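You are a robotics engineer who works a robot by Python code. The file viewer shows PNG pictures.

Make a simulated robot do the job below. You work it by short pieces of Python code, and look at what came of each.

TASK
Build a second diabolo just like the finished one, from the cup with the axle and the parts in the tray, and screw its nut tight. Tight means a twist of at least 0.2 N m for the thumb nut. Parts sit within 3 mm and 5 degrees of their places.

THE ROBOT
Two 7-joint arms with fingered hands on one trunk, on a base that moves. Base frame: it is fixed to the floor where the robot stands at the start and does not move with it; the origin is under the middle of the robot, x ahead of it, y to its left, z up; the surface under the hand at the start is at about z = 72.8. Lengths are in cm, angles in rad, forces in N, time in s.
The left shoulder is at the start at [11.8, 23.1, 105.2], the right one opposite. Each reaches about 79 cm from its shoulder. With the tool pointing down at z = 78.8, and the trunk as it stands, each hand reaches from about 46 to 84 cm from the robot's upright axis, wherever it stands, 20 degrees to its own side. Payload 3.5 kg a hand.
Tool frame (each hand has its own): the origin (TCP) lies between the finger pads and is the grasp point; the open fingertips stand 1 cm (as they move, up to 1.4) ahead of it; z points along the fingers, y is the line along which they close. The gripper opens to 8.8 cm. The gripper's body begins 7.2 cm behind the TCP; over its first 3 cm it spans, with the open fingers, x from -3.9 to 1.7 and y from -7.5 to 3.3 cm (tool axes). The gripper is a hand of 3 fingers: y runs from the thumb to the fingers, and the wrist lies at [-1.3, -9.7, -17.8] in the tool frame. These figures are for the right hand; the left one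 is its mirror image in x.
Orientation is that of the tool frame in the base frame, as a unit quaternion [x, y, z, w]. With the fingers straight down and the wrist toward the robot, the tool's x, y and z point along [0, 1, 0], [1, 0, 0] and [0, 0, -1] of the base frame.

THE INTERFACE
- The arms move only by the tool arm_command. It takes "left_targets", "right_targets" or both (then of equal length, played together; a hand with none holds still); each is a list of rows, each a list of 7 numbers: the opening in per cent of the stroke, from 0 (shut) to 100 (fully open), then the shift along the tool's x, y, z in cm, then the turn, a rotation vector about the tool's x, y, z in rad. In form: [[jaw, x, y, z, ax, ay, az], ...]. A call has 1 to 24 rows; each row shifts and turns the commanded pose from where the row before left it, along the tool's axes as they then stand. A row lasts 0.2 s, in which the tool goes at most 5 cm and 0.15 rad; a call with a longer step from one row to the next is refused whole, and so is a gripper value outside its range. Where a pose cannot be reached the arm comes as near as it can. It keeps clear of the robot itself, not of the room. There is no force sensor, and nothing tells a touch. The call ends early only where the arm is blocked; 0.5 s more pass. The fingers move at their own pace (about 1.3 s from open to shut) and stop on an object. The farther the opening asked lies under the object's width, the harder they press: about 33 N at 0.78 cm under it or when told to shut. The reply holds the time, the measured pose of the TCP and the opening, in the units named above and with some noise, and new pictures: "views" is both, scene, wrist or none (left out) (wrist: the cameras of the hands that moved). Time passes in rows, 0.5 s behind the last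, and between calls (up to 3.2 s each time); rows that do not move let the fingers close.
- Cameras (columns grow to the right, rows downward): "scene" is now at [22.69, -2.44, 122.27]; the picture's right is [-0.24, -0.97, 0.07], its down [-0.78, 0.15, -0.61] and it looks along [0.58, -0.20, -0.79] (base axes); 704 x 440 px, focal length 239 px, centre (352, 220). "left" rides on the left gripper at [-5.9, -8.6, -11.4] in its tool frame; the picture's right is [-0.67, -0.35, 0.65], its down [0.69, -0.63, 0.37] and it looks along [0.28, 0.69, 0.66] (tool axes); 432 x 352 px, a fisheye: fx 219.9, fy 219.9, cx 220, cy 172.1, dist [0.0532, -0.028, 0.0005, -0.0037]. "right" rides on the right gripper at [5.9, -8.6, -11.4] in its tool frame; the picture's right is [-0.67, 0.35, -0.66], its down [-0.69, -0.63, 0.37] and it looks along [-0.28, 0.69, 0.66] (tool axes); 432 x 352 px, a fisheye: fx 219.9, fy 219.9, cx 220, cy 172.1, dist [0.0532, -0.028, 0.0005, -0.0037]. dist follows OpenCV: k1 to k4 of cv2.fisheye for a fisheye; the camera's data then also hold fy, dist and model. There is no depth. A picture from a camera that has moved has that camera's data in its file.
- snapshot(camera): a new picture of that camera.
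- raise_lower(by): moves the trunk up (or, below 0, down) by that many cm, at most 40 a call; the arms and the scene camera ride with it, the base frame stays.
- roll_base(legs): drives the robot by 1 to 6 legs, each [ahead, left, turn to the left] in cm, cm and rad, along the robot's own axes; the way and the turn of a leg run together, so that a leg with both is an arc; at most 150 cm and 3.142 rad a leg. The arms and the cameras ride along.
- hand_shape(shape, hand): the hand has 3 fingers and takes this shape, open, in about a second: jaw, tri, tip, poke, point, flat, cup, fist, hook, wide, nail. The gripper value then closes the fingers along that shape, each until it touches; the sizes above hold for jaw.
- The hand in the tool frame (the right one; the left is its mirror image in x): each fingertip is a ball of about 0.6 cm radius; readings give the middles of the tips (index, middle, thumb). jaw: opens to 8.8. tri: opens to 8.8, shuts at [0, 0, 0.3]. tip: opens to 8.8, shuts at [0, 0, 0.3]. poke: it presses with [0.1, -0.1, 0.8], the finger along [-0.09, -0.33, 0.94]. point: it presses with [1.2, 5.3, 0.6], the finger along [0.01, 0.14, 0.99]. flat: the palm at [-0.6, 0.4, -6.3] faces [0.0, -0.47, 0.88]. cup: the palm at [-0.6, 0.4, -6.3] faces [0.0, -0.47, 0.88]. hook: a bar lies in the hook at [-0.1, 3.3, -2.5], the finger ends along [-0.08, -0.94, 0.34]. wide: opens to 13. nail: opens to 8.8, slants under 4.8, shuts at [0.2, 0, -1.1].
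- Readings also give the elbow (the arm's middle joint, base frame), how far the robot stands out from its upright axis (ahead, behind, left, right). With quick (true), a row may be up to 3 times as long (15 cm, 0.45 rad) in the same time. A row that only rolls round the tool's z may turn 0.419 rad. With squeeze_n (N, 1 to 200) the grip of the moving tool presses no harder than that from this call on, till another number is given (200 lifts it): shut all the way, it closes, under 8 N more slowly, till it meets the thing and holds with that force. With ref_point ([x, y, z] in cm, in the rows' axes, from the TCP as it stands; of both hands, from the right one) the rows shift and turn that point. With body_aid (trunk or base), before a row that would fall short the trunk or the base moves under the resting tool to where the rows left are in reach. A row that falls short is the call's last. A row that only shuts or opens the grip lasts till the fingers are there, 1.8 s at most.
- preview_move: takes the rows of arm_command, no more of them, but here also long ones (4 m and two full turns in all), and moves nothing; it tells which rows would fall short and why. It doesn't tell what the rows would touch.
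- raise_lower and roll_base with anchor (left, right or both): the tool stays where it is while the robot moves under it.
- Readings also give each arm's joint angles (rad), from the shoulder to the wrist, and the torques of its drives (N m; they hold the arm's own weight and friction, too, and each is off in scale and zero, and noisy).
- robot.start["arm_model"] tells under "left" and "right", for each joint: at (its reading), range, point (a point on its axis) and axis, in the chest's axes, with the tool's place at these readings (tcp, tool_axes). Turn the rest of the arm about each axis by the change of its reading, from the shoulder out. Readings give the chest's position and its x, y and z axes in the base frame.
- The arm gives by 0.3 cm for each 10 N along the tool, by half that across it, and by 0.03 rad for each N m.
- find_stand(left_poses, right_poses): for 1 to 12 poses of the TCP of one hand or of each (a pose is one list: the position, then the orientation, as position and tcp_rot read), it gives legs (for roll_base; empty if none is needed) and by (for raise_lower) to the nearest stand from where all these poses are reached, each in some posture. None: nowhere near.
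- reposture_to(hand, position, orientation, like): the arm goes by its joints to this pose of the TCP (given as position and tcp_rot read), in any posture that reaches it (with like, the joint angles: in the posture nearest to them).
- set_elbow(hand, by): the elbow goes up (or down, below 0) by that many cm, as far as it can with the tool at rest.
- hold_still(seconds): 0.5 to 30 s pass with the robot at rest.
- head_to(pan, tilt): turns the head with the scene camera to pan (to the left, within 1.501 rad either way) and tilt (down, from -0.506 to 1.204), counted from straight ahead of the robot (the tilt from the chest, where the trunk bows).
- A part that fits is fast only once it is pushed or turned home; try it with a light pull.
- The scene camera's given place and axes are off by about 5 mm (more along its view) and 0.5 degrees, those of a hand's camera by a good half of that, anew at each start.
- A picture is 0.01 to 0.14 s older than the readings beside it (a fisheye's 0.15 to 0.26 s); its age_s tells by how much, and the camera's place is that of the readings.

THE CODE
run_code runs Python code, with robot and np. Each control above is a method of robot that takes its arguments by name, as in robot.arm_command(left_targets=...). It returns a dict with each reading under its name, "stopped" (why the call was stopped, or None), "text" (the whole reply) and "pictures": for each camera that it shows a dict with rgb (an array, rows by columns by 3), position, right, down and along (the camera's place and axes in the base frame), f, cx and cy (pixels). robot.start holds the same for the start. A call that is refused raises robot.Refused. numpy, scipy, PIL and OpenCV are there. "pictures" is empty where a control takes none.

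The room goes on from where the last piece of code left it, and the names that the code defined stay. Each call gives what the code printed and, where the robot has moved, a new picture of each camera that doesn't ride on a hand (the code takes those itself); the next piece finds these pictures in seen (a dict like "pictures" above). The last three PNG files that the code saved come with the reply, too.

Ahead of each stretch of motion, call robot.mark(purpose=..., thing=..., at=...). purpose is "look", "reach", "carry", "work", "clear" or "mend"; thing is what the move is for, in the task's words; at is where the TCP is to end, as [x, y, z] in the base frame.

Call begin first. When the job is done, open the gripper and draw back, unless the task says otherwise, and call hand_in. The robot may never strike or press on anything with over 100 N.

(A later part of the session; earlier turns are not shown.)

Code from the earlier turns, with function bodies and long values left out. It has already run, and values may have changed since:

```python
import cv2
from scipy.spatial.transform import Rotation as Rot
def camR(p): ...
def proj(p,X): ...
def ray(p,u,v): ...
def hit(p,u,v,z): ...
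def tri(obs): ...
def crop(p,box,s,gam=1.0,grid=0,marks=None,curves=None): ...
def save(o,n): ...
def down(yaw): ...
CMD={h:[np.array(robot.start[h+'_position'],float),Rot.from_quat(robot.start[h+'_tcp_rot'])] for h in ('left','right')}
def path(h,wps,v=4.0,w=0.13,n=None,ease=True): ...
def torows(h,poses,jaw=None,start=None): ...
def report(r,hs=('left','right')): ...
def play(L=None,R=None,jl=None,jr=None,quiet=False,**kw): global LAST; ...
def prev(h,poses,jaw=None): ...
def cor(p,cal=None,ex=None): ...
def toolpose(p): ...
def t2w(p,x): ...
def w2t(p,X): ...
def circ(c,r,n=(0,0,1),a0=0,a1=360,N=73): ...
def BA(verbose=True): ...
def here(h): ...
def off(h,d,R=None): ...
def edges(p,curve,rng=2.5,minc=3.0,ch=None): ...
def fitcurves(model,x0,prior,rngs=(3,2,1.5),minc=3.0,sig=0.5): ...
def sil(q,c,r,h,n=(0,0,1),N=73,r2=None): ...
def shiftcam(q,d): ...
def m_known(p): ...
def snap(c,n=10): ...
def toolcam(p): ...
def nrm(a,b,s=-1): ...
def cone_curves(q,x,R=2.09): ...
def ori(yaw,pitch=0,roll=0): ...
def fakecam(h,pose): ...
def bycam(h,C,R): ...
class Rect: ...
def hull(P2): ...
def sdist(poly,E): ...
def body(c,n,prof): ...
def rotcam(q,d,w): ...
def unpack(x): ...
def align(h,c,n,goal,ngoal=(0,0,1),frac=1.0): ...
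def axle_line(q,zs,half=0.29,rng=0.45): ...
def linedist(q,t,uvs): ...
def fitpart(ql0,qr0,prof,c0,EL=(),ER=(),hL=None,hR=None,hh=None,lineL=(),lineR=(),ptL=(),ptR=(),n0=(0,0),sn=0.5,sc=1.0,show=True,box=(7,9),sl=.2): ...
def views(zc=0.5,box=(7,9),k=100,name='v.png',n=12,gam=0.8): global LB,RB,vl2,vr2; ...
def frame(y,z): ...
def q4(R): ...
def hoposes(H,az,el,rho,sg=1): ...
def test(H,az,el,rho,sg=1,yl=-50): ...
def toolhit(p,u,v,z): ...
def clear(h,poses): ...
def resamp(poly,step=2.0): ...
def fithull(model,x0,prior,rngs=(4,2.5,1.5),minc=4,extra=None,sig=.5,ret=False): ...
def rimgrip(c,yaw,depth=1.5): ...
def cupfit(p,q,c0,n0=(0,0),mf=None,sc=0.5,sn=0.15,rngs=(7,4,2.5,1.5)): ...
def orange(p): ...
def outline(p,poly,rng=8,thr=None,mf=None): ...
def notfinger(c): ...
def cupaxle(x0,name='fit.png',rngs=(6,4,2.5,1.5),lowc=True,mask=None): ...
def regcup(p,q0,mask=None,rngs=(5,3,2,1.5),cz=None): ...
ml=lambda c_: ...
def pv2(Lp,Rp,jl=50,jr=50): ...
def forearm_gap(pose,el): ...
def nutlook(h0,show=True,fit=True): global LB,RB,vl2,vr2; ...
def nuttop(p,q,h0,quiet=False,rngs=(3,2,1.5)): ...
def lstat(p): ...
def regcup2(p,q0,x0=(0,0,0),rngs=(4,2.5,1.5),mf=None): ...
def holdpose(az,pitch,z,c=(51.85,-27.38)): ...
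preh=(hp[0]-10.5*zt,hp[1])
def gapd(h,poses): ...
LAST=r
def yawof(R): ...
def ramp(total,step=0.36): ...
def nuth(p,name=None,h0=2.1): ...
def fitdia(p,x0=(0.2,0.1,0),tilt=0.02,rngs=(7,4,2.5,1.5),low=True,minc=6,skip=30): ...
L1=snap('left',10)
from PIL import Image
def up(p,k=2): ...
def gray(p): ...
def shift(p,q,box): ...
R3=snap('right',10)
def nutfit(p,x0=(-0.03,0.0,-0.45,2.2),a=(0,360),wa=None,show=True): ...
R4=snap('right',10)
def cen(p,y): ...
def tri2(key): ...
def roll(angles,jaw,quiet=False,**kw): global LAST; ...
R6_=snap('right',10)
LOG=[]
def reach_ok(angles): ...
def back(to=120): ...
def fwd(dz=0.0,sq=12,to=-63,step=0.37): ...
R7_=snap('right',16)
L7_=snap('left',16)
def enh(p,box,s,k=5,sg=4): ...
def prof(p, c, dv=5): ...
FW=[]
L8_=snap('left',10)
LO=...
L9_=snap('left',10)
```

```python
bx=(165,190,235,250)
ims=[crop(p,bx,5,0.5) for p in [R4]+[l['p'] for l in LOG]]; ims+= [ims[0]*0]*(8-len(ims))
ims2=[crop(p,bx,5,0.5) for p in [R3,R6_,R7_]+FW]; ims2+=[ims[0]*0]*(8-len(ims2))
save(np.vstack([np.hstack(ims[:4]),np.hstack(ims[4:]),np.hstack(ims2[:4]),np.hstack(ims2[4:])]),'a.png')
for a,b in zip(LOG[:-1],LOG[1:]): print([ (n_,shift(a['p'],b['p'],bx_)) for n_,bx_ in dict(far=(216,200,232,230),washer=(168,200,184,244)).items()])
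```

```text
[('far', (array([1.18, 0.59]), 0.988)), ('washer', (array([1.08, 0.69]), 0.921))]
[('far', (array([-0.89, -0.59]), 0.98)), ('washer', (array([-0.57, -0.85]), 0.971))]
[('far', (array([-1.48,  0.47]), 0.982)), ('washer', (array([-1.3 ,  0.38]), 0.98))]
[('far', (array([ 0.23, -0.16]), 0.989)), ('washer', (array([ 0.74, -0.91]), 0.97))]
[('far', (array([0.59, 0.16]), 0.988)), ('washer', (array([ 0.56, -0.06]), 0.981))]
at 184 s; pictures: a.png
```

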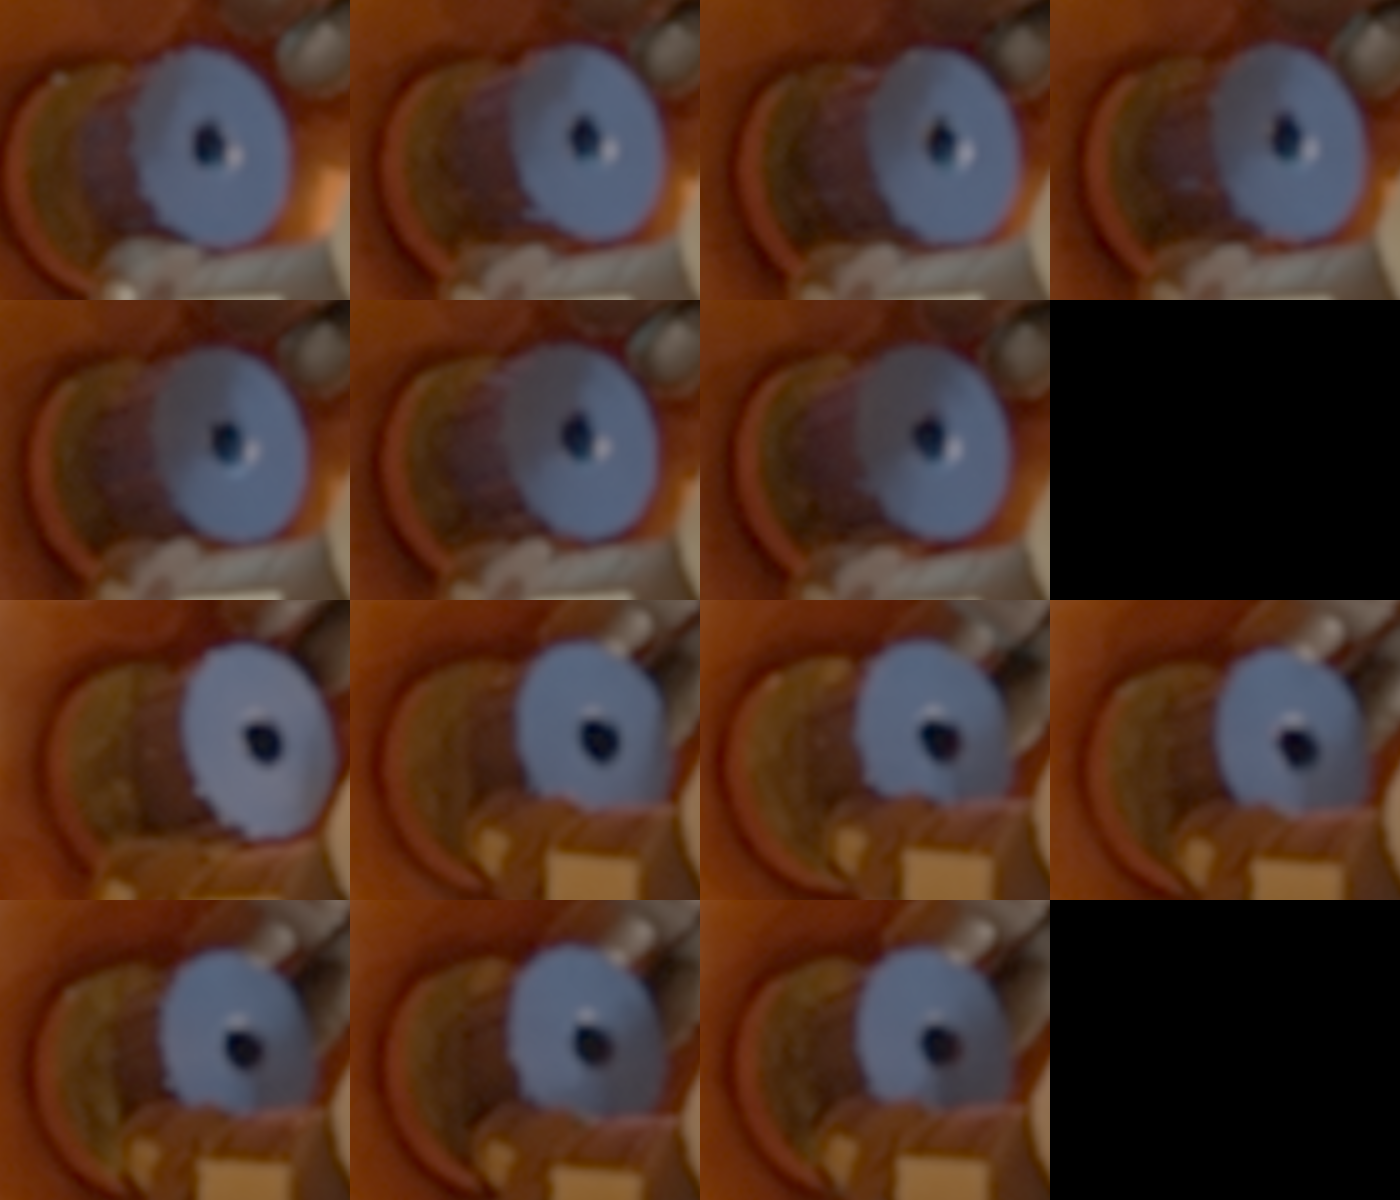

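```python
s_=robot.snapshot(camera='right'); print([k for k in s_ if k!='text'])
T_=np.array([robot.snapshot(camera='right').get('right_joint torques',[np.nan]*7) for i in range(8)]); print(T_.mean(0).round(3),T_.std(0).round(3))
def jac(h,r):
    m=robot.start['arm_model'][h]; q=np.array(r[h+'_joint angles']); P=np.array(m['point'],float); A=np.array(m['axis'],float); t=np.array(m['tcp'],float)
    for i in range(7):
        Q=Rot.from_rotvec(A[i]/np.linalg.norm(A[i])*(q[i]-m['at'][i]))
        for k in range(i+1,7): P[k]=P[i]+Q.apply(P[k]-P[i]); A[k]=Q.apply(A[k])
        t=P[i]+Q.apply(t-P[i])
    C=np.array(r['chest axes']).T
    return np.array([np.r_[C@np.cross(A[i],(t-P[i])/100),C@A[i]] for i in range(7)]), np.array(r['chest position'])+C@t
print([k for k in LAST if 'chest' in k])
J,t=jac('right',LAST); print(t.round(2),LAST['right_position']); print(J.round(3))
J,t=jac('left',LAST); print(t.round(2),LAST['left_position']); print(J.round(3))
```

```text
['stopped', 'taken', 'pictures']
[nan nan nan nan nan nan nan] [nan nan nan nan nan nan nan]
['chest position', 'chest axes']
[ 51.38 -27.95  84.51] [51.61, -27.95, 84.24]
[[ 0.206  0.135  0.394  0.082 -0.955  0.284]
 [ 0.012 -0.372  0.109  0.04  -0.281 -0.959]
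 [ 0.165  0.221  0.271  0.607 -0.755  0.247]
 [-0.247  0.191 -0.058  0.046  0.344  0.938]
 [-0.18   0.038 -0.084  0.341  0.877 -0.338]
 [-0.038  0.149 -0.079  0.954  0.089 -0.287]
 [ 0.03   0.007  0.008  0.335 -0.515 -0.789]]
[ 51.61 -27.76  75.99] [51.95, -27.68, 75.5]
[[ 0.13  -0.143  0.442 -0.083 -0.955 -0.284]
 [ 0.482  0.468 -0.17   0.551 -0.281  0.786]
 [ 0.253  0.035  0.301 -0.76   0.222  0.611]
 [-0.326 -0.199  0.263 -0.627 -0.    -0.779]
 [-0.056  0.003 -0.126 -0.068  0.996  0.054]
 [-0.12  -0.124  0.011 -0.579  0.498 -0.646]
 [ 0.011 -0.003  0.03  -0.767  0.548  0.335]]
at 184 s; pictures: none, as the robot has not moved
```

```python
def wrench(h,r1,r0):
    J,_=jac(h,r1); d=np.array(r1[h+'_joint torques'])-np.array(r0[h+'_joint torques'])
    sg=np.array([.5,.5,.4,.3,.1,.1,.035]); pr=np.array([8,8,8,.1,.1,1.0])
    A=np.vstack([J/sg[:,None],np.diag(1/pr)]); W=np.linalg.lstsq(A,np.r_[d/sg,np.zeros(6)],rcond=None)[0]; sd=np.sqrt(np.diag(np.linalg.inv(A.T@A)))
    print('  ',h,'dtau',d.round(2),'F',W[:3].round(1),'M',W[3:].round(2),'sd Mz %.2f'%sd[5]); return W
def back(to=120):
    global FREE
    rg=LAST; a=ramp(-np.radians(to-yawof(CMD['right'][1])),0.41); assert reach_ok(a)
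    FREE=roll([0.0],42,quiet=True); wrench('right',rg,FREE); wrench('left',rg,FREE)
    r=roll(a,42,quiet=True); assert not r['stopped']
    p=snap('right',10); y,im=nutfit(p,(0,-0.1,-0.3,LOG[-1]['y'][3])); LOG.append(dict(p=p,y=y,im=im))
    print('  back: pos',r['right_position'],'centre px',cen(p,y).round(1),'elbow',r['right_elbow'],'tau7',r['right_joint torques'][6])
    return y
y=back(); r=fwd(dz=0.06,sq=18,to=-58); wrench('right',r,FREE); wrench('left',r,FREE)
p=snap('right',10); FW.append(p); nutfit(p,(0,-0.2,-0.6,1.85))
bx=(165,190,235,250)
save(np.vstack([np.hstack([crop(l['p'],bx,5,0.5) for l in LOG[-4:]]),np.hstack([crop(p,bx,5,0.5) for p in FW[-4:]])]),'a.png')
```

```text
right dtau [ 1.46 -2.05  1.01  0.28  0.18  0.49  0.1 ] F [0.  4.2 1.3] M [-0.03  0.05 -0.12] sd Mz 0.07
   left dtau [ 0.39  0.01 -0.08  0.34  0.12  0.09 -0.04] F [-0.7  0.8  0.3] M [ 0.01  0.04 -0.15] sd Mz 0.21
nut top in tool [ 0.23 -0.42 -0.69] over washer 1.68 e 0.41 195
  back: pos [51.55, -27.84, 84.15] centre px [213.1 217.5] elbow [30.89, -46.74, 107.04] tau7 -0.05
  turned: pos [51.63, -27.75, 84.02] rot err [ 0.005 -0.008  0.005] gap 2.09 tips [[0.52, 1.53, 0.24], [-0.9, 1.5, 0.2], [0.01, -1.62, 0.26]] tau [-0.92, -0.56, 0.07] q [1.787, -2.016, 2.962] | left [[-0.75, 4.78, 0.31], [0.8, 5.58, -0.02], [-0.14, -5.62, -0.29]] [0.69, 0.24, -0.26] t 192.4
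   right dtau [ 1.35  0.08  0.46 -1.25 -0.58 -0.29  0.06] F [ 3.1 -0.6  1. ] M [-0.    0.05  0.01] sd Mz 0.07
   left dtau [-0.13 -1.16 -0.27  0.32  0.1   0.23 -0.02] F [-0.5 -2.  -0.6] M [ 0.02 -0.01  0.07] sd Mz 0.21
nut top in tool [-0.01 -0.13 -0.47] over washer 1.80 e 0.52 171
at 192 s; pictures: scene, a.png
```

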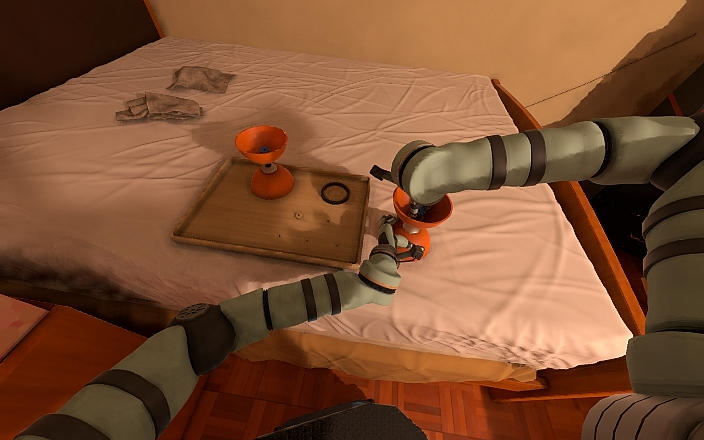

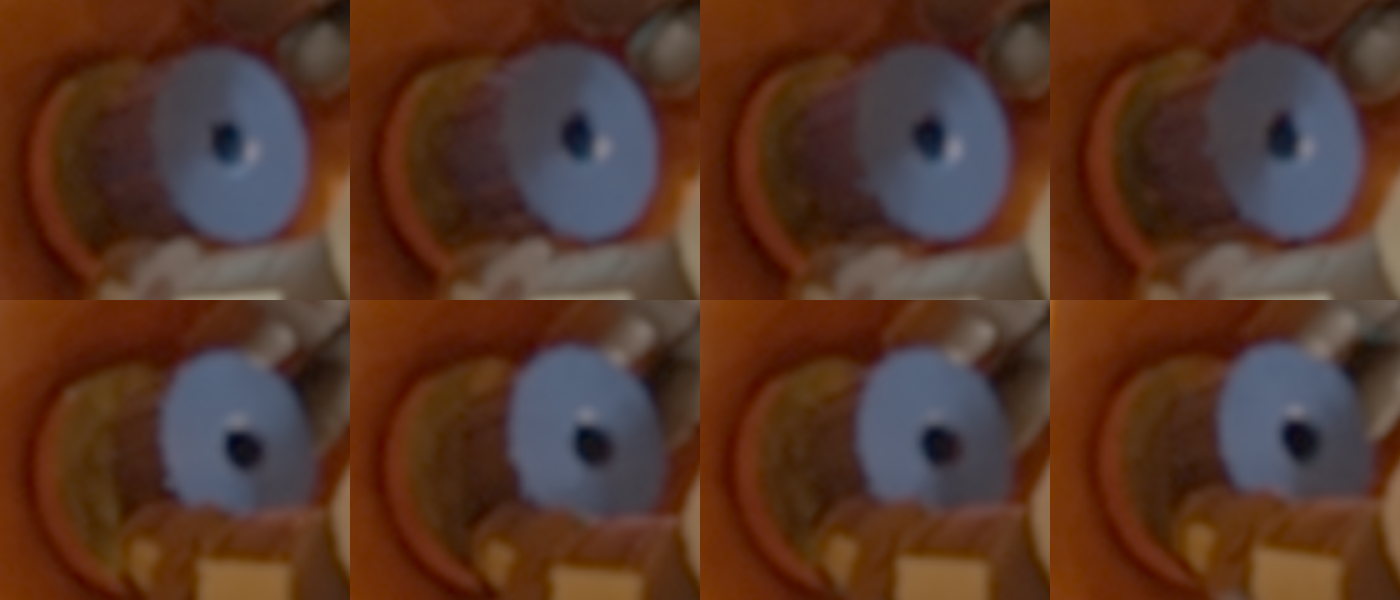

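```python
def cycle(dz=0,sq=18,to=-58):
    y=back(); r=fwd(dz=dz,sq=sq,to=to); W=wrench('right',r,FREE); wrench('left',r,FREE)
    p=snap('right',10); FW.append(p); nutfit(p,(0,-0.2,-0.6,1.8))
    bx=(165,190,235,250)
    save(np.vstack([np.hstack([crop(l['p'],bx,5,0.5) for l in LOG[-4:]]),np.hstack([crop(p,bx,5,0.5) for p in FW[-4:]])]),'a.png')
    return W
W=cycle()
LA_=snap('left',8); Image.fromarray(np.hstack([up(L1,2),up(LA_,2)])).save('b.png')
```

```text
right dtau [ 1.09  0.22  0.61 -1.14 -0.62 -0.25  0.06] F [ 3.3 -0.5  0.8] M [0.01 0.03 0.03] sd Mz 0.07
   left dtau [-0.02 -0.54 -0.11 -0.16 -0.05 -0.03 -0.07] F [ 0.4 -1.2 -0.5] M [ 0.06 -0.06  0.05] sd Mz 0.21
nut top in tool [ 0.16 -0.4  -0.68] over washer 1.65 e 0.40 198
  back: pos [51.52, -27.71, 84.16] centre px [213.7 217.9] elbow [30.77, -47.01, 106.82] tau7 0.06
  turned: pos [51.65, -28.03, 84.09] rot err [0.006 0.003 0.005] gap 1.69 tips [[0.64, 1.43, 0.36], [-1.07, 1.1, 0.26], [-0.14, -1.57, 0.23]] tau [-0.96, -0.19, 0.2] q [1.789, -2.011, 2.946] | left [[-0.53, 4.85, 0.41], [0.8, 5.58, -0.02], [-0.14, -5.61, -0.21]] [0.74, 0.28, -0.26] t 200.0
   right dtau [ 1.67 -0.92  1.18 -0.8  -0.66  0.12  0.19] F [4.1 2.2 0.8] M [-0.01  0.01 -0.07] sd Mz 0.07
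   left dtau [-0.01 -0.68 -0.41 -0.22  0.    0.01 -0.07] F [ 0.5 -1.9 -1. ] M [ 0.05 -0.06  0.09] sd Mz 0.21
nut top in tool [ 0.2  -0.32 -0.56] over washer 1.76 e 0.42 183
at 200 s; pictures: scene, a.png, b.png
```

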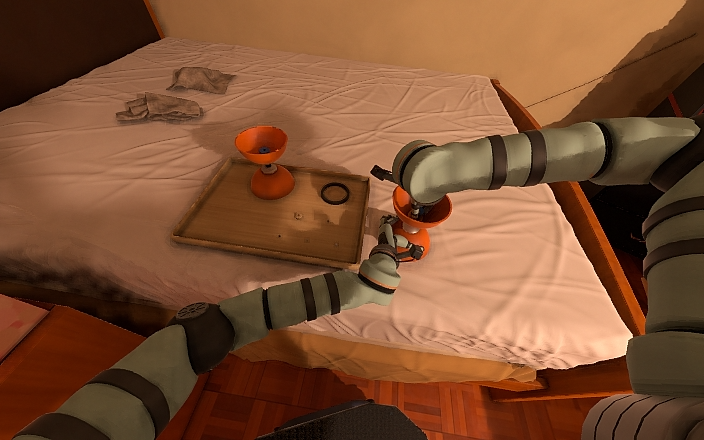

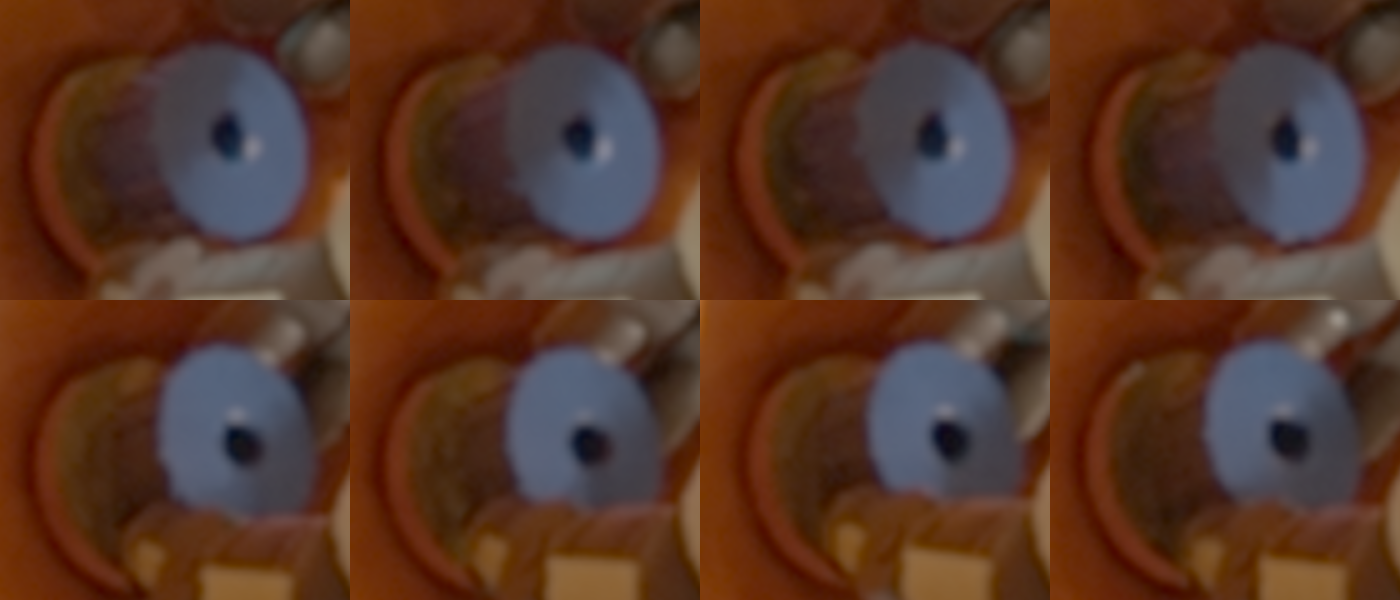

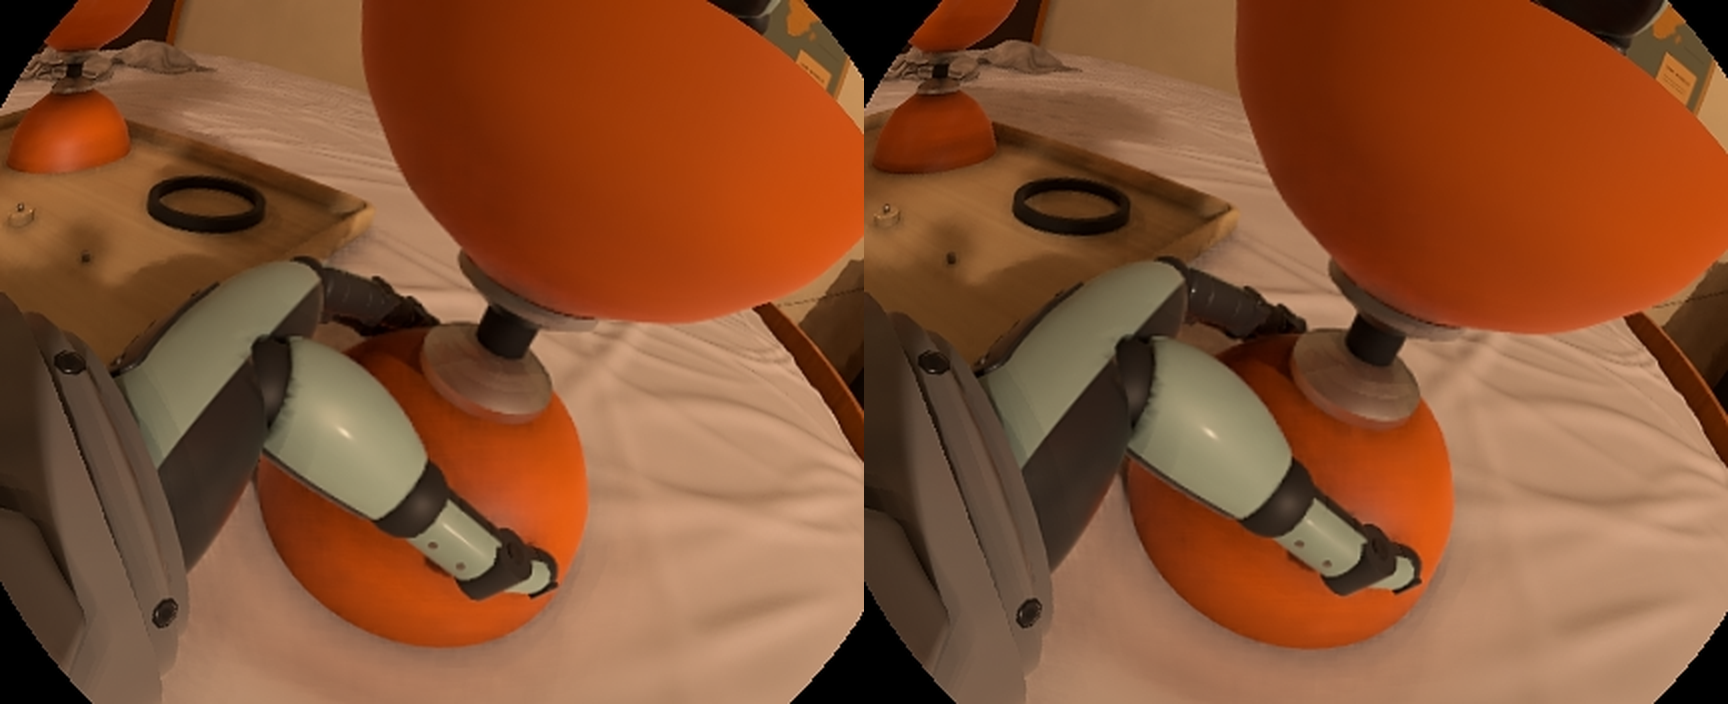

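```python
W=cycle(dz=0.05)
```

```text
right dtau [ 1.73 -1.3   1.09 -0.89 -0.67  0.1   0.19] F [4.3 2.3 0.5] M [-0.03  0.02 -0.07] sd Mz 0.07
   left dtau [ 0.04 -0.82 -0.17 -0.07  0.03  0.08 -0.02] F [ 0.5 -2.3 -0.8] M [ 0.04 -0.03  0.12] sd Mz 0.21
nut top in tool [ 0.11 -0.37 -0.66] over washer 1.58 e 0.42 196
  back: pos [51.6, -27.87, 84.28] centre px [214.3 218.1] elbow [30.53, -46.52, 106.68] tau7 -0.02
  turned: pos [51.96, -27.85, 83.98] rot err [ 0.001 -0.009 -0.001] gap 1.73 tips [[0.57, 1.16, 0.25], [-1.0, 1.42, 0.34], [0.0, -1.21, 0.11]] tau [0.11, -0.66, -0.04] q [1.785, -2.019, 2.969] | left [[-0.69, 4.77, 0.32], [0.8, 5.58, -0.02], [-0.14, -5.61, -0.21]] [0.69, -0.1, -0.3] t 207.1
   right dtau [-0.73  0.44 -1.53 -0.05  0.4  -0.37 -0.05] F [-2.4 -2.9 -0.4] M [-0.04  0.   -0.07] sd Mz 0.07
   left dtau [ 0.12  1.23  0.18 -0.19 -0.02 -0.3  -0.06] F [-0.4  3.4  0.8] M [ 0.03  0.01 -0.16] sd Mz 0.21
nut top in tool [ 0.04 -0.29 -0.65] over washer 1.63 e 0.40 181
at 207 s; pictures: scene, a.png
```

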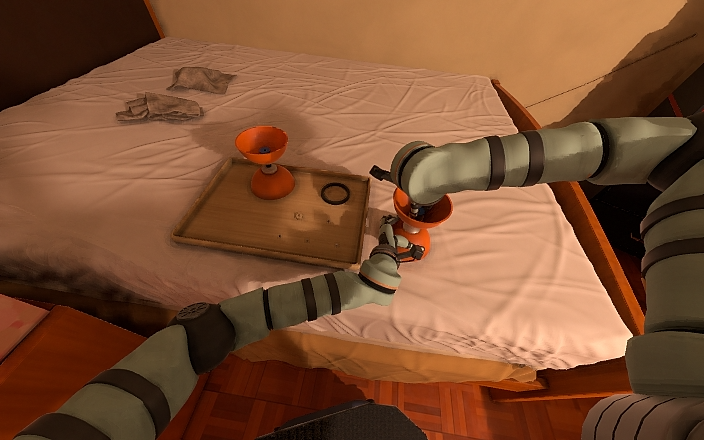

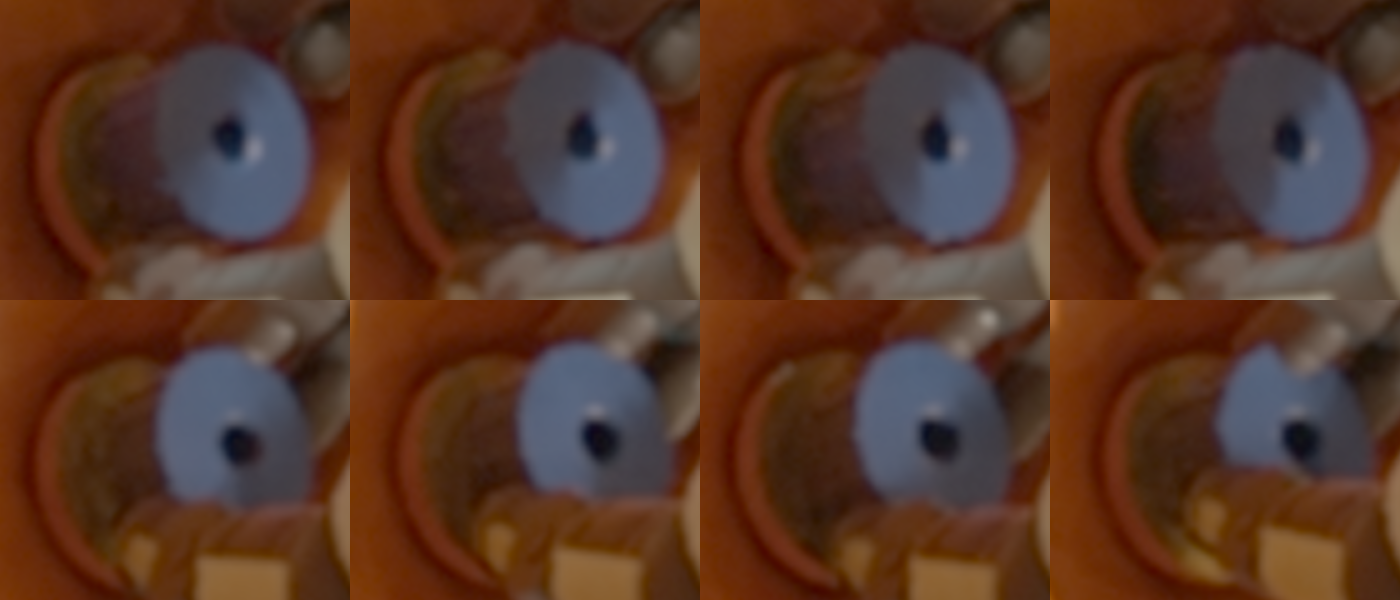

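```python
W=cycle(dz=0.05,sq=16)
```

```text
right dtau [-0.69  1.24 -1.36  0.13  0.41 -0.37 -0.07] F [-3.1 -3.2  0.4] M [-0.   -0.01 -0.05] sd Mz 0.07
   left dtau [ 0.19  0.99  0.03  0.04  0.05 -0.16 -0.05] F [-0.7  3.1  0.7] M [ 0.01  0.03 -0.19] sd Mz 0.21
nut top in tool [ 0.18 -0.46 -0.61] over washer 1.57 e 0.37 191
  back: pos [51.55, -27.73, 83.97] centre px [212.6 218.6] elbow [30.55, -47.02, 106.78] tau7 0.04
  turned: pos [51.83, -27.8, 84.01] rot err [-0.001 -0.003  0.009] gap 2.06 tips [[0.54, 1.39, 0.35], [-0.88, 1.59, 0.3], [-0.28, -1.52, 0.16]] tau [0.11, -0.81, 0.12] q [1.787, -1.998, 2.95] | left [[-0.69, 4.77, 0.32], [0.69, 5.65, 0.1], [-0.07, -5.54, -0.17]] [0.67, -0.22, -0.23] t 214.1
   right dtau [-0.15  1.42 -0.86 -0.47  0.41 -0.52  0.09] F [-3.1 -3.5  2.1] M [-0.01  0.03 -0.27] sd Mz 0.07
   left dtau [ 0.37  1.14  0.12 -0.08  0.03 -0.28  0.02] F [-0.6  3.   0.9] M [ 0.01  0.03 -0.01] sd Mz 0.21
nut top in tool [-0.14 -0.08 -0.49] over washer 1.75 e 0.45 174
at 214 s; pictures: scene, a.png
```

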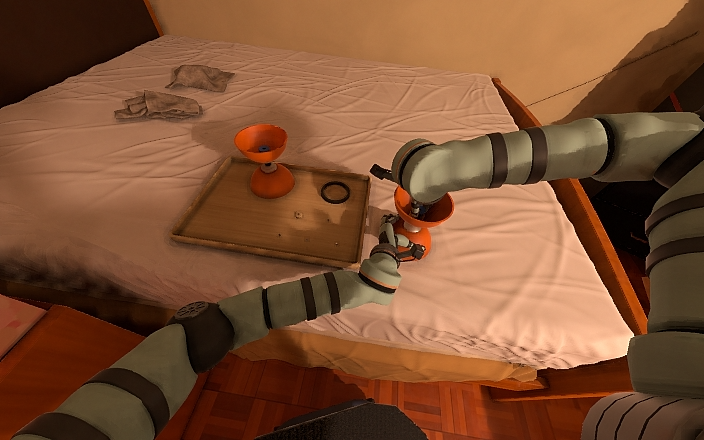

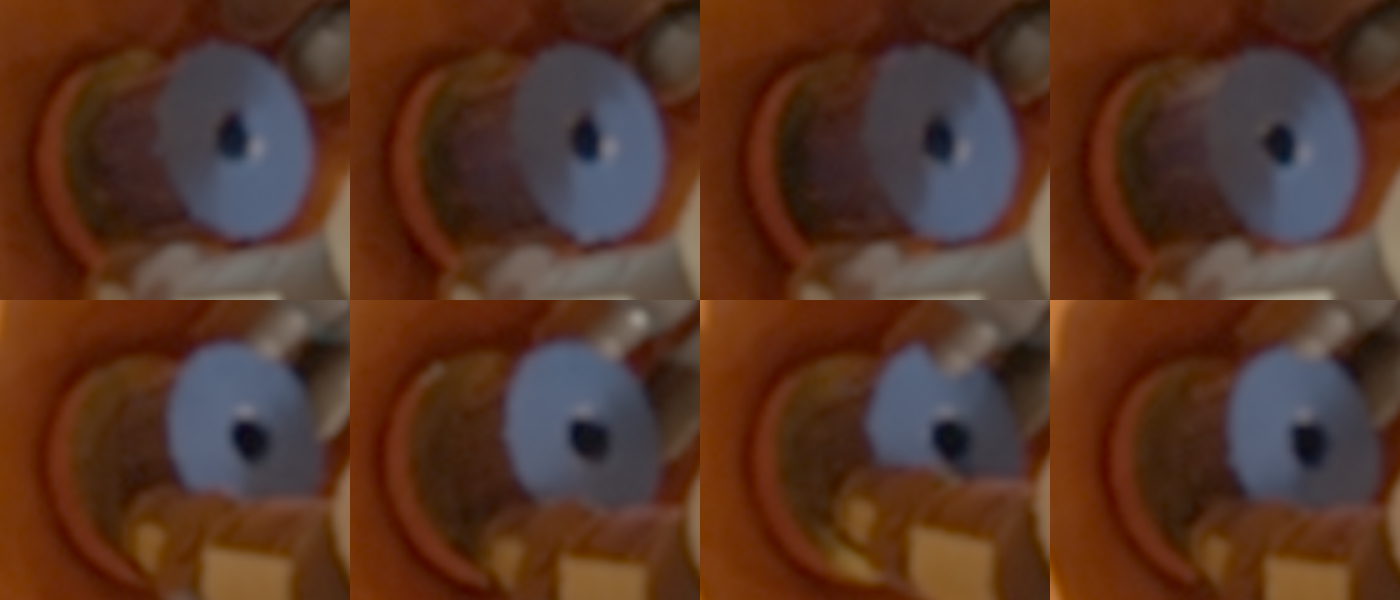

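```python
y=back(to=10)
r=fwd(sq=27,to=-45,step=0.17); W=wrench('right',r,FREE); wrench('left',r,FREE)
p=snap('right',10); FW.append(p); nutfit(p,(0,-0.2,-0.6,1.65)); LB_=snap('left',8)
bx=(165,180,245,260)
save(np.hstack([crop(LOG[-1]['p'],bx,8,0.5),crop(p,bx,8,0.5)]),'a.png')
bx=(200,115,305,220)
save(np.vstack([np.hstack([crop(p,bx,4.3,0.7) for p in (L7_,LA_,LB_)]),np.hstack([enh(p,bx,4.3,2.5) for p in (L7_,LA_,LB_)])]),'b.png')
```

```text
right dtau [ 0.14  1.68 -1.2  -0.53  0.4  -0.54  0.12] F [-3.1 -3.8  2.2] M [-0.01  0.03 -0.31] sd Mz 0.07
   left dtau [ 0.25  0.6  -0.26  0.09  0.07 -0.06 -0.02] F [-0.7  1.9  0.3] M [-0.    0.03 -0.11] sd Mz 0.21
nut top in tool [-0.11 -0.24 -0.52] over washer 1.73 e 0.32 193
  back: pos [51.8, -27.78, 84.08] centre px [215.9 219.1] elbow [23.29, -50.74, 110.39] tau7 -0.02
  turned: pos [51.97, -27.79, 83.97] rot err [ 0.001 -0.008  0.009] gap 1.53 tips [[0.22, 1.07, 0.22], [-1.19, 1.54, 0.37], [-0.79, -1.69, 0.01]] tau [1.02, -0.48, 0.03] q [1.62, -1.888, 2.684] | left [[-0.8, 4.68, 0.33], [0.87, 5.5, 0.1], [-0.14, -5.71, -0.23]] [0.77, -0.71, -0.23] t 219.2
   right dtau [-1.73  1.75 -2.19  1.48  1.31 -0.21  0.03] F [-8.6 -2.9  0.8] M [-0.   -0.05 -0.35] sd Mz 0.08
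   left dtau [-0.53  2.98  0.25 -1.48  0.17 -0.55 -0.02] F [ 2.   3.5 -1.3] M [-0.02  0.06 -0.13] sd Mz 0.21
nut top in tool [-0.19  0.15 -0.32] over washer 1.64 e 0.63 113
at 219 s; pictures: scene, a.png, b.png
```

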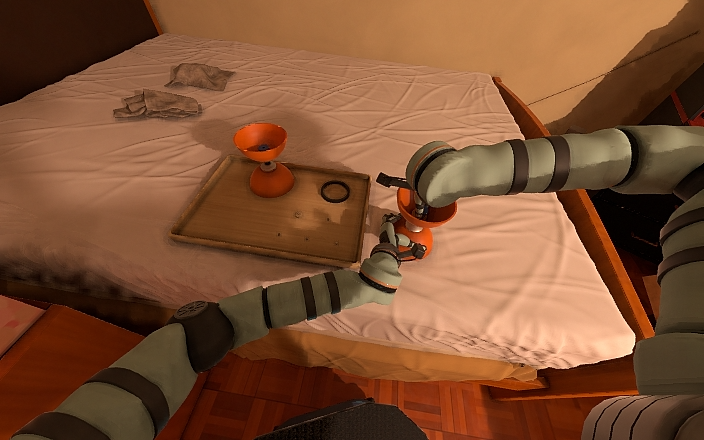

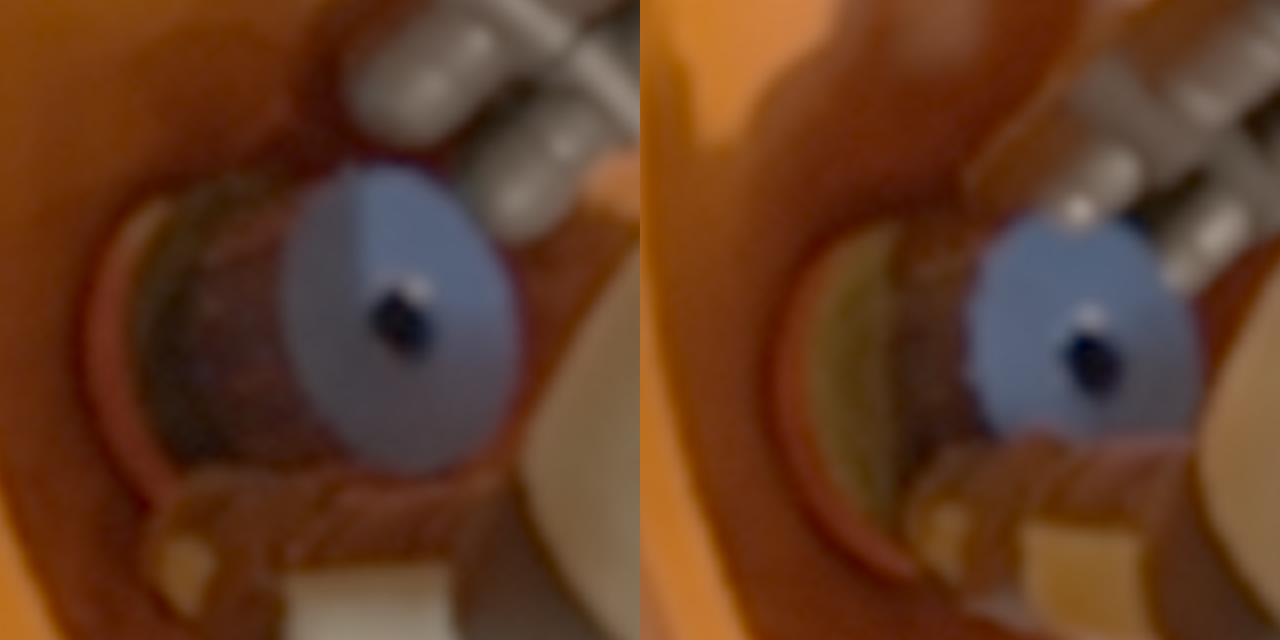

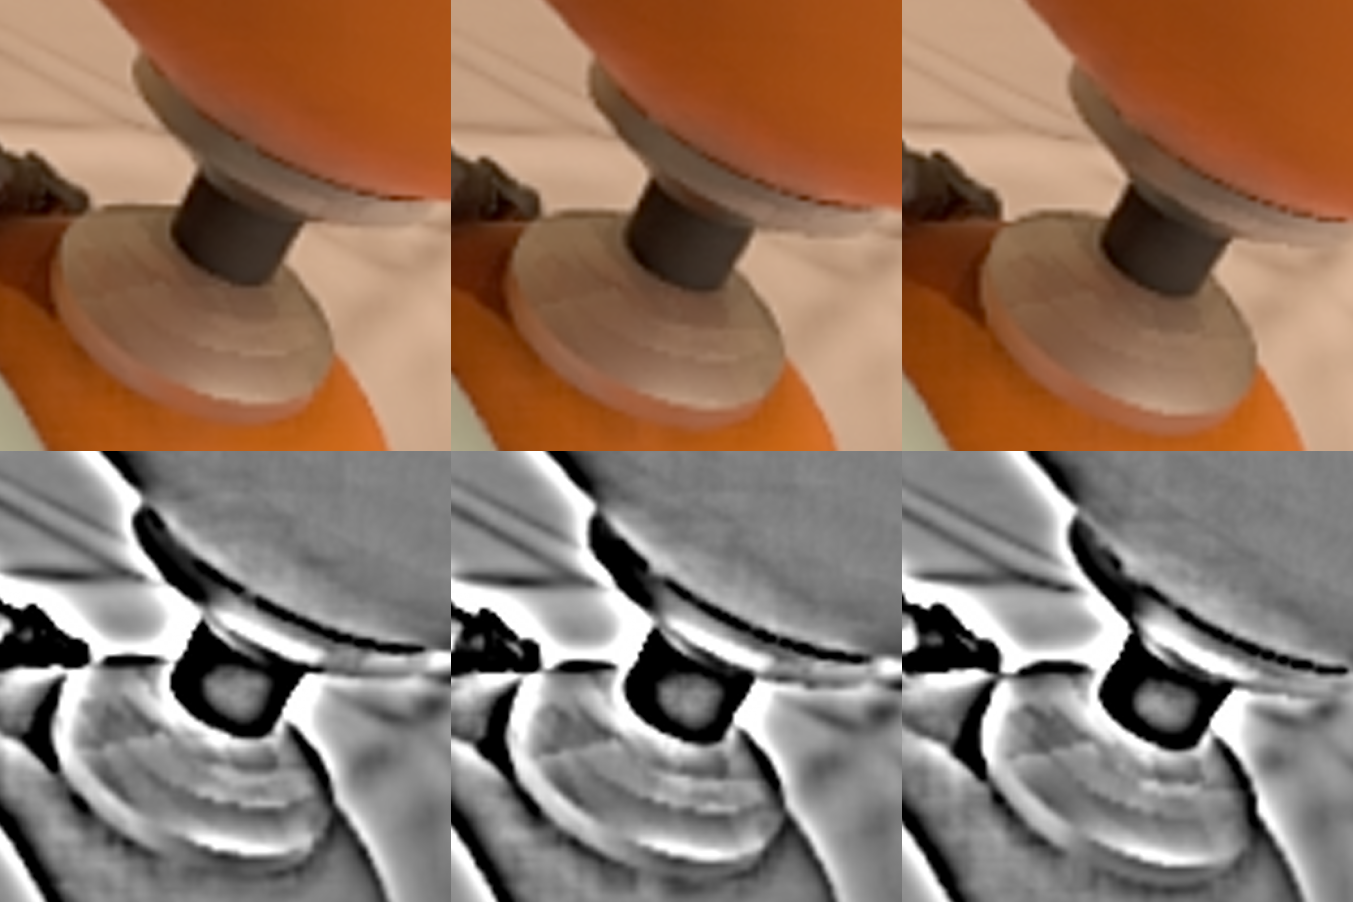

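```python
GR=LAST
robot.mark(purpose='clear',thing='thumb nut',at=CMD['right'][0].tolist())
FREE=roll([0.0,0.0],[30,44]); W=wrench('right',GR,FREE); wrench('left',GR,FREE)
p=snap('right',10); y,im=nutfit(p,(-0.1,-0.2,-0.6,1.7)); LC_=snap('left',8); RC_=p
save(np.hstack([crop(p,(165,175,255,265),8,0.5,grid=10),im]),'a.png'); Image.fromarray(np.hstack([up(LB_,2),up(LC_,2)])).save('b.png')
```

```text
right pos [ 51.81 -27.89  84.06] err [-0.11  0.06  0.18] rot err [-0.002 -0.002  0.003] gap 3.96 q [1.806, 1.375, -1.595, 2.206, 1.63, -1.894, 2.69]
t 221.4 stopped None
yaw -45.0 tips [[0.45, 2.47, 0.25], [-0.97, 2.65, 0.33], [-0.06, -2.63, 0.19]] tau [9.81, 2.71, 5.64, -1.09, -0.39, -0.18, -0.03] elbow [30.83, -46.05, 110.5] | left [51.85, -27.85, 75.53] [[-0.6, 4.68, 0.31], [0.9, 5.55, 0.07], [-0.27, -5.71, -0.22]] [-0.04, -0.36, -0.33]
   right dtau [-0.95  1.09 -2.28  1.6   1.41 -0.3   0.06] F [-9.5 -2.6  2.1] M [-0.05 -0.04 -0.43] sd Mz 0.08
   left dtau [-2.49  1.75 -1.11 -1.33  0.81 -0.35  0.1 ] F [-1.5  2.3 -4.3] M [-0.06  0.09  0.46] sd Mz 0.21
nut top in tool [-0.19 -0.32 -0.55] over washer 1.70 e 0.43 191
at 221 s; pictures: scene, a.png, b.png
```

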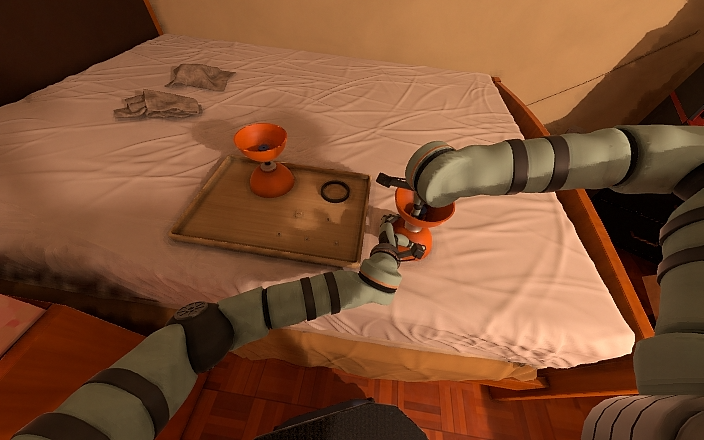

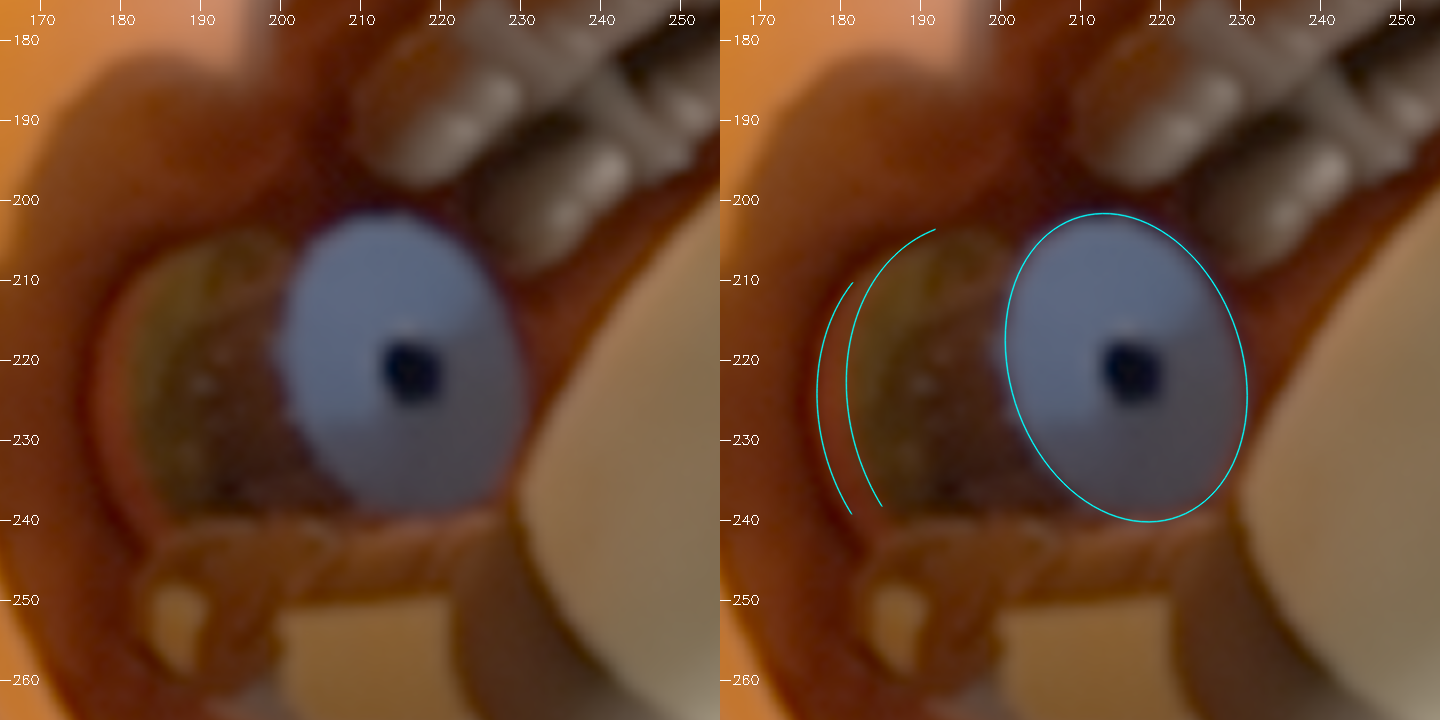

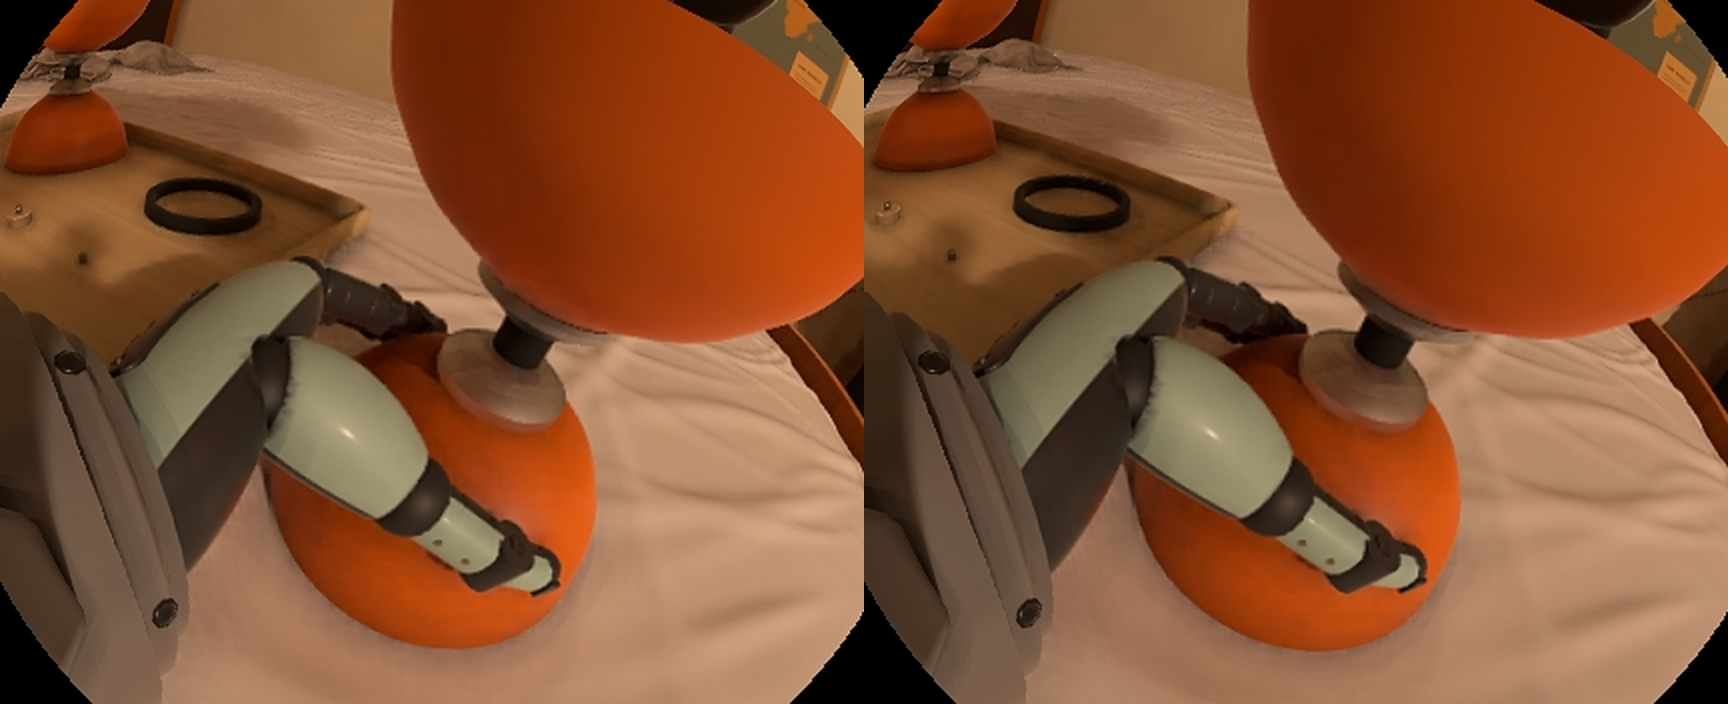

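```python
try: print(preh[0],preh[1].as_quat())
except Exception as e: print(e)
pl,Rl=here('left'); pr,Rr=here('right')
zl=Rl.apply([0,0,1])
Rp=path('right',[(pr+[0,0,9],Rr),(pr+[-3,-8,15],down(-25)),(np.array([46,-44,100.]),down(-5))],v=3.2)
l1=pl-10*zl+[0,0,0.6]; l2=pl-16*zl+[0,0,2.0]
Lp=[(pl,Rl)]*4+path('left',[(l1,Rl),(l2,Rl)],v=2.8)
print(len(Rp),len(Lp)); print(np.array([x[0] for x in Rp]).round(1)); print(np.array([x[0] for x in Lp]).round(1))
N=max(len(Rp),len(Lp)); Rp+=[Rp[-1]]*(N-len(Rp)); Lp+=[Lp[-1]]*(N-len(Lp))
jl=[55,55,80,100]+[100]*(N-4); jr=[44]*4+[60]+[80]*(N-5)
print(pv2(Lp,Rp,jl,jr))
```

```text
[ 49.38701798 -18.18802597  80.23749175] [ 0.51342418  0.66910742 -0.32708728  0.42626844]
10 12
[[ 51.9 -27.9  85.9]
 [ 51.9 -27.9  89.2]
 [ 51.9 -27.9  92.1]
 [ 51.7 -28.5  94.4]
 [ 50.8 -30.8  96.6]
 [ 49.7 -34.   98.2]
 [ 48.6 -36.8  99.1]
 [ 47.6 -39.6  99.6]
 [ 46.5 -42.6 100. ]
 [ 46.  -44.  100. ]]
[[ 52.  -28.   75.3]
 [ 52.  -28.   75.3]
 [ 52.  -28.   75.3]
 [ 52.  -28.   75.3]
 [ 51.7 -26.8  75.8]
 [ 51.2 -24.7  76.9]
 [ 50.6 -22.6  78.1]
 [ 50.1 -20.6  79.3]
 [ 49.5 -18.6  80.5]
 [ 49.  -16.7  81.9]
 [ 48.5 -14.8  83.4]
 [ 48.3 -14.   84.1]]
['every row is in reach']
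at 221 s; pictures: scene
```

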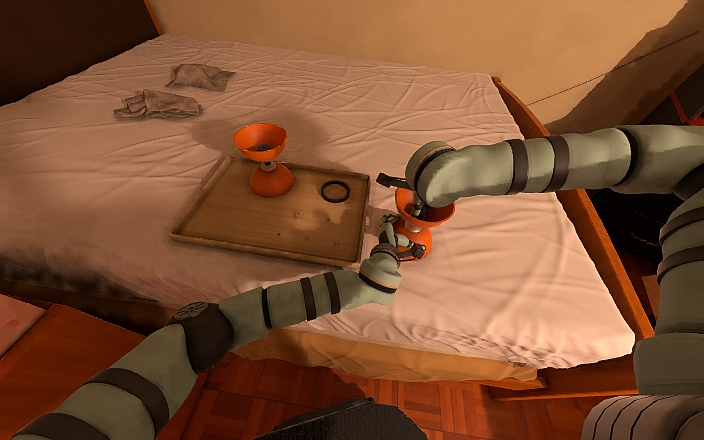

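```python
robot.mark(purpose='clear',thing='diabolo',at=Rp[-1][0].tolist())
r=play(L=Lp,R=Rp,jl=jl,jr=jr)
LF=snap('left',10); RF=snap('right',10); SF=snap('scene',10)
Image.fromarray(np.hstack([up(LF,2),up(RF,2)])).save('a.png'); save(crop(SF,(210,105,470,275),5,0.75),'b.png')
```

```text
left pos [ 48.25 -13.82  83.92] err [-0.05  0.18 -0.14] rot err [ 0.003 -0.     0.001] gap 12.99 q [0.923, 0.29, -0.958, 2.044, 0.244, -1.386, 2.539]
right pos [ 45.89 -43.99 100.13] err [-0.11  0.01  0.13] rot err [ 0.003 -0.003  0.001] gap 6.8 q [1.998, 2.157, -1.456, 2.091, 2.014, -1.346, 0.895]
t 224.8 stopped None
at 225 s; pictures: scene, a.png, b.png
```

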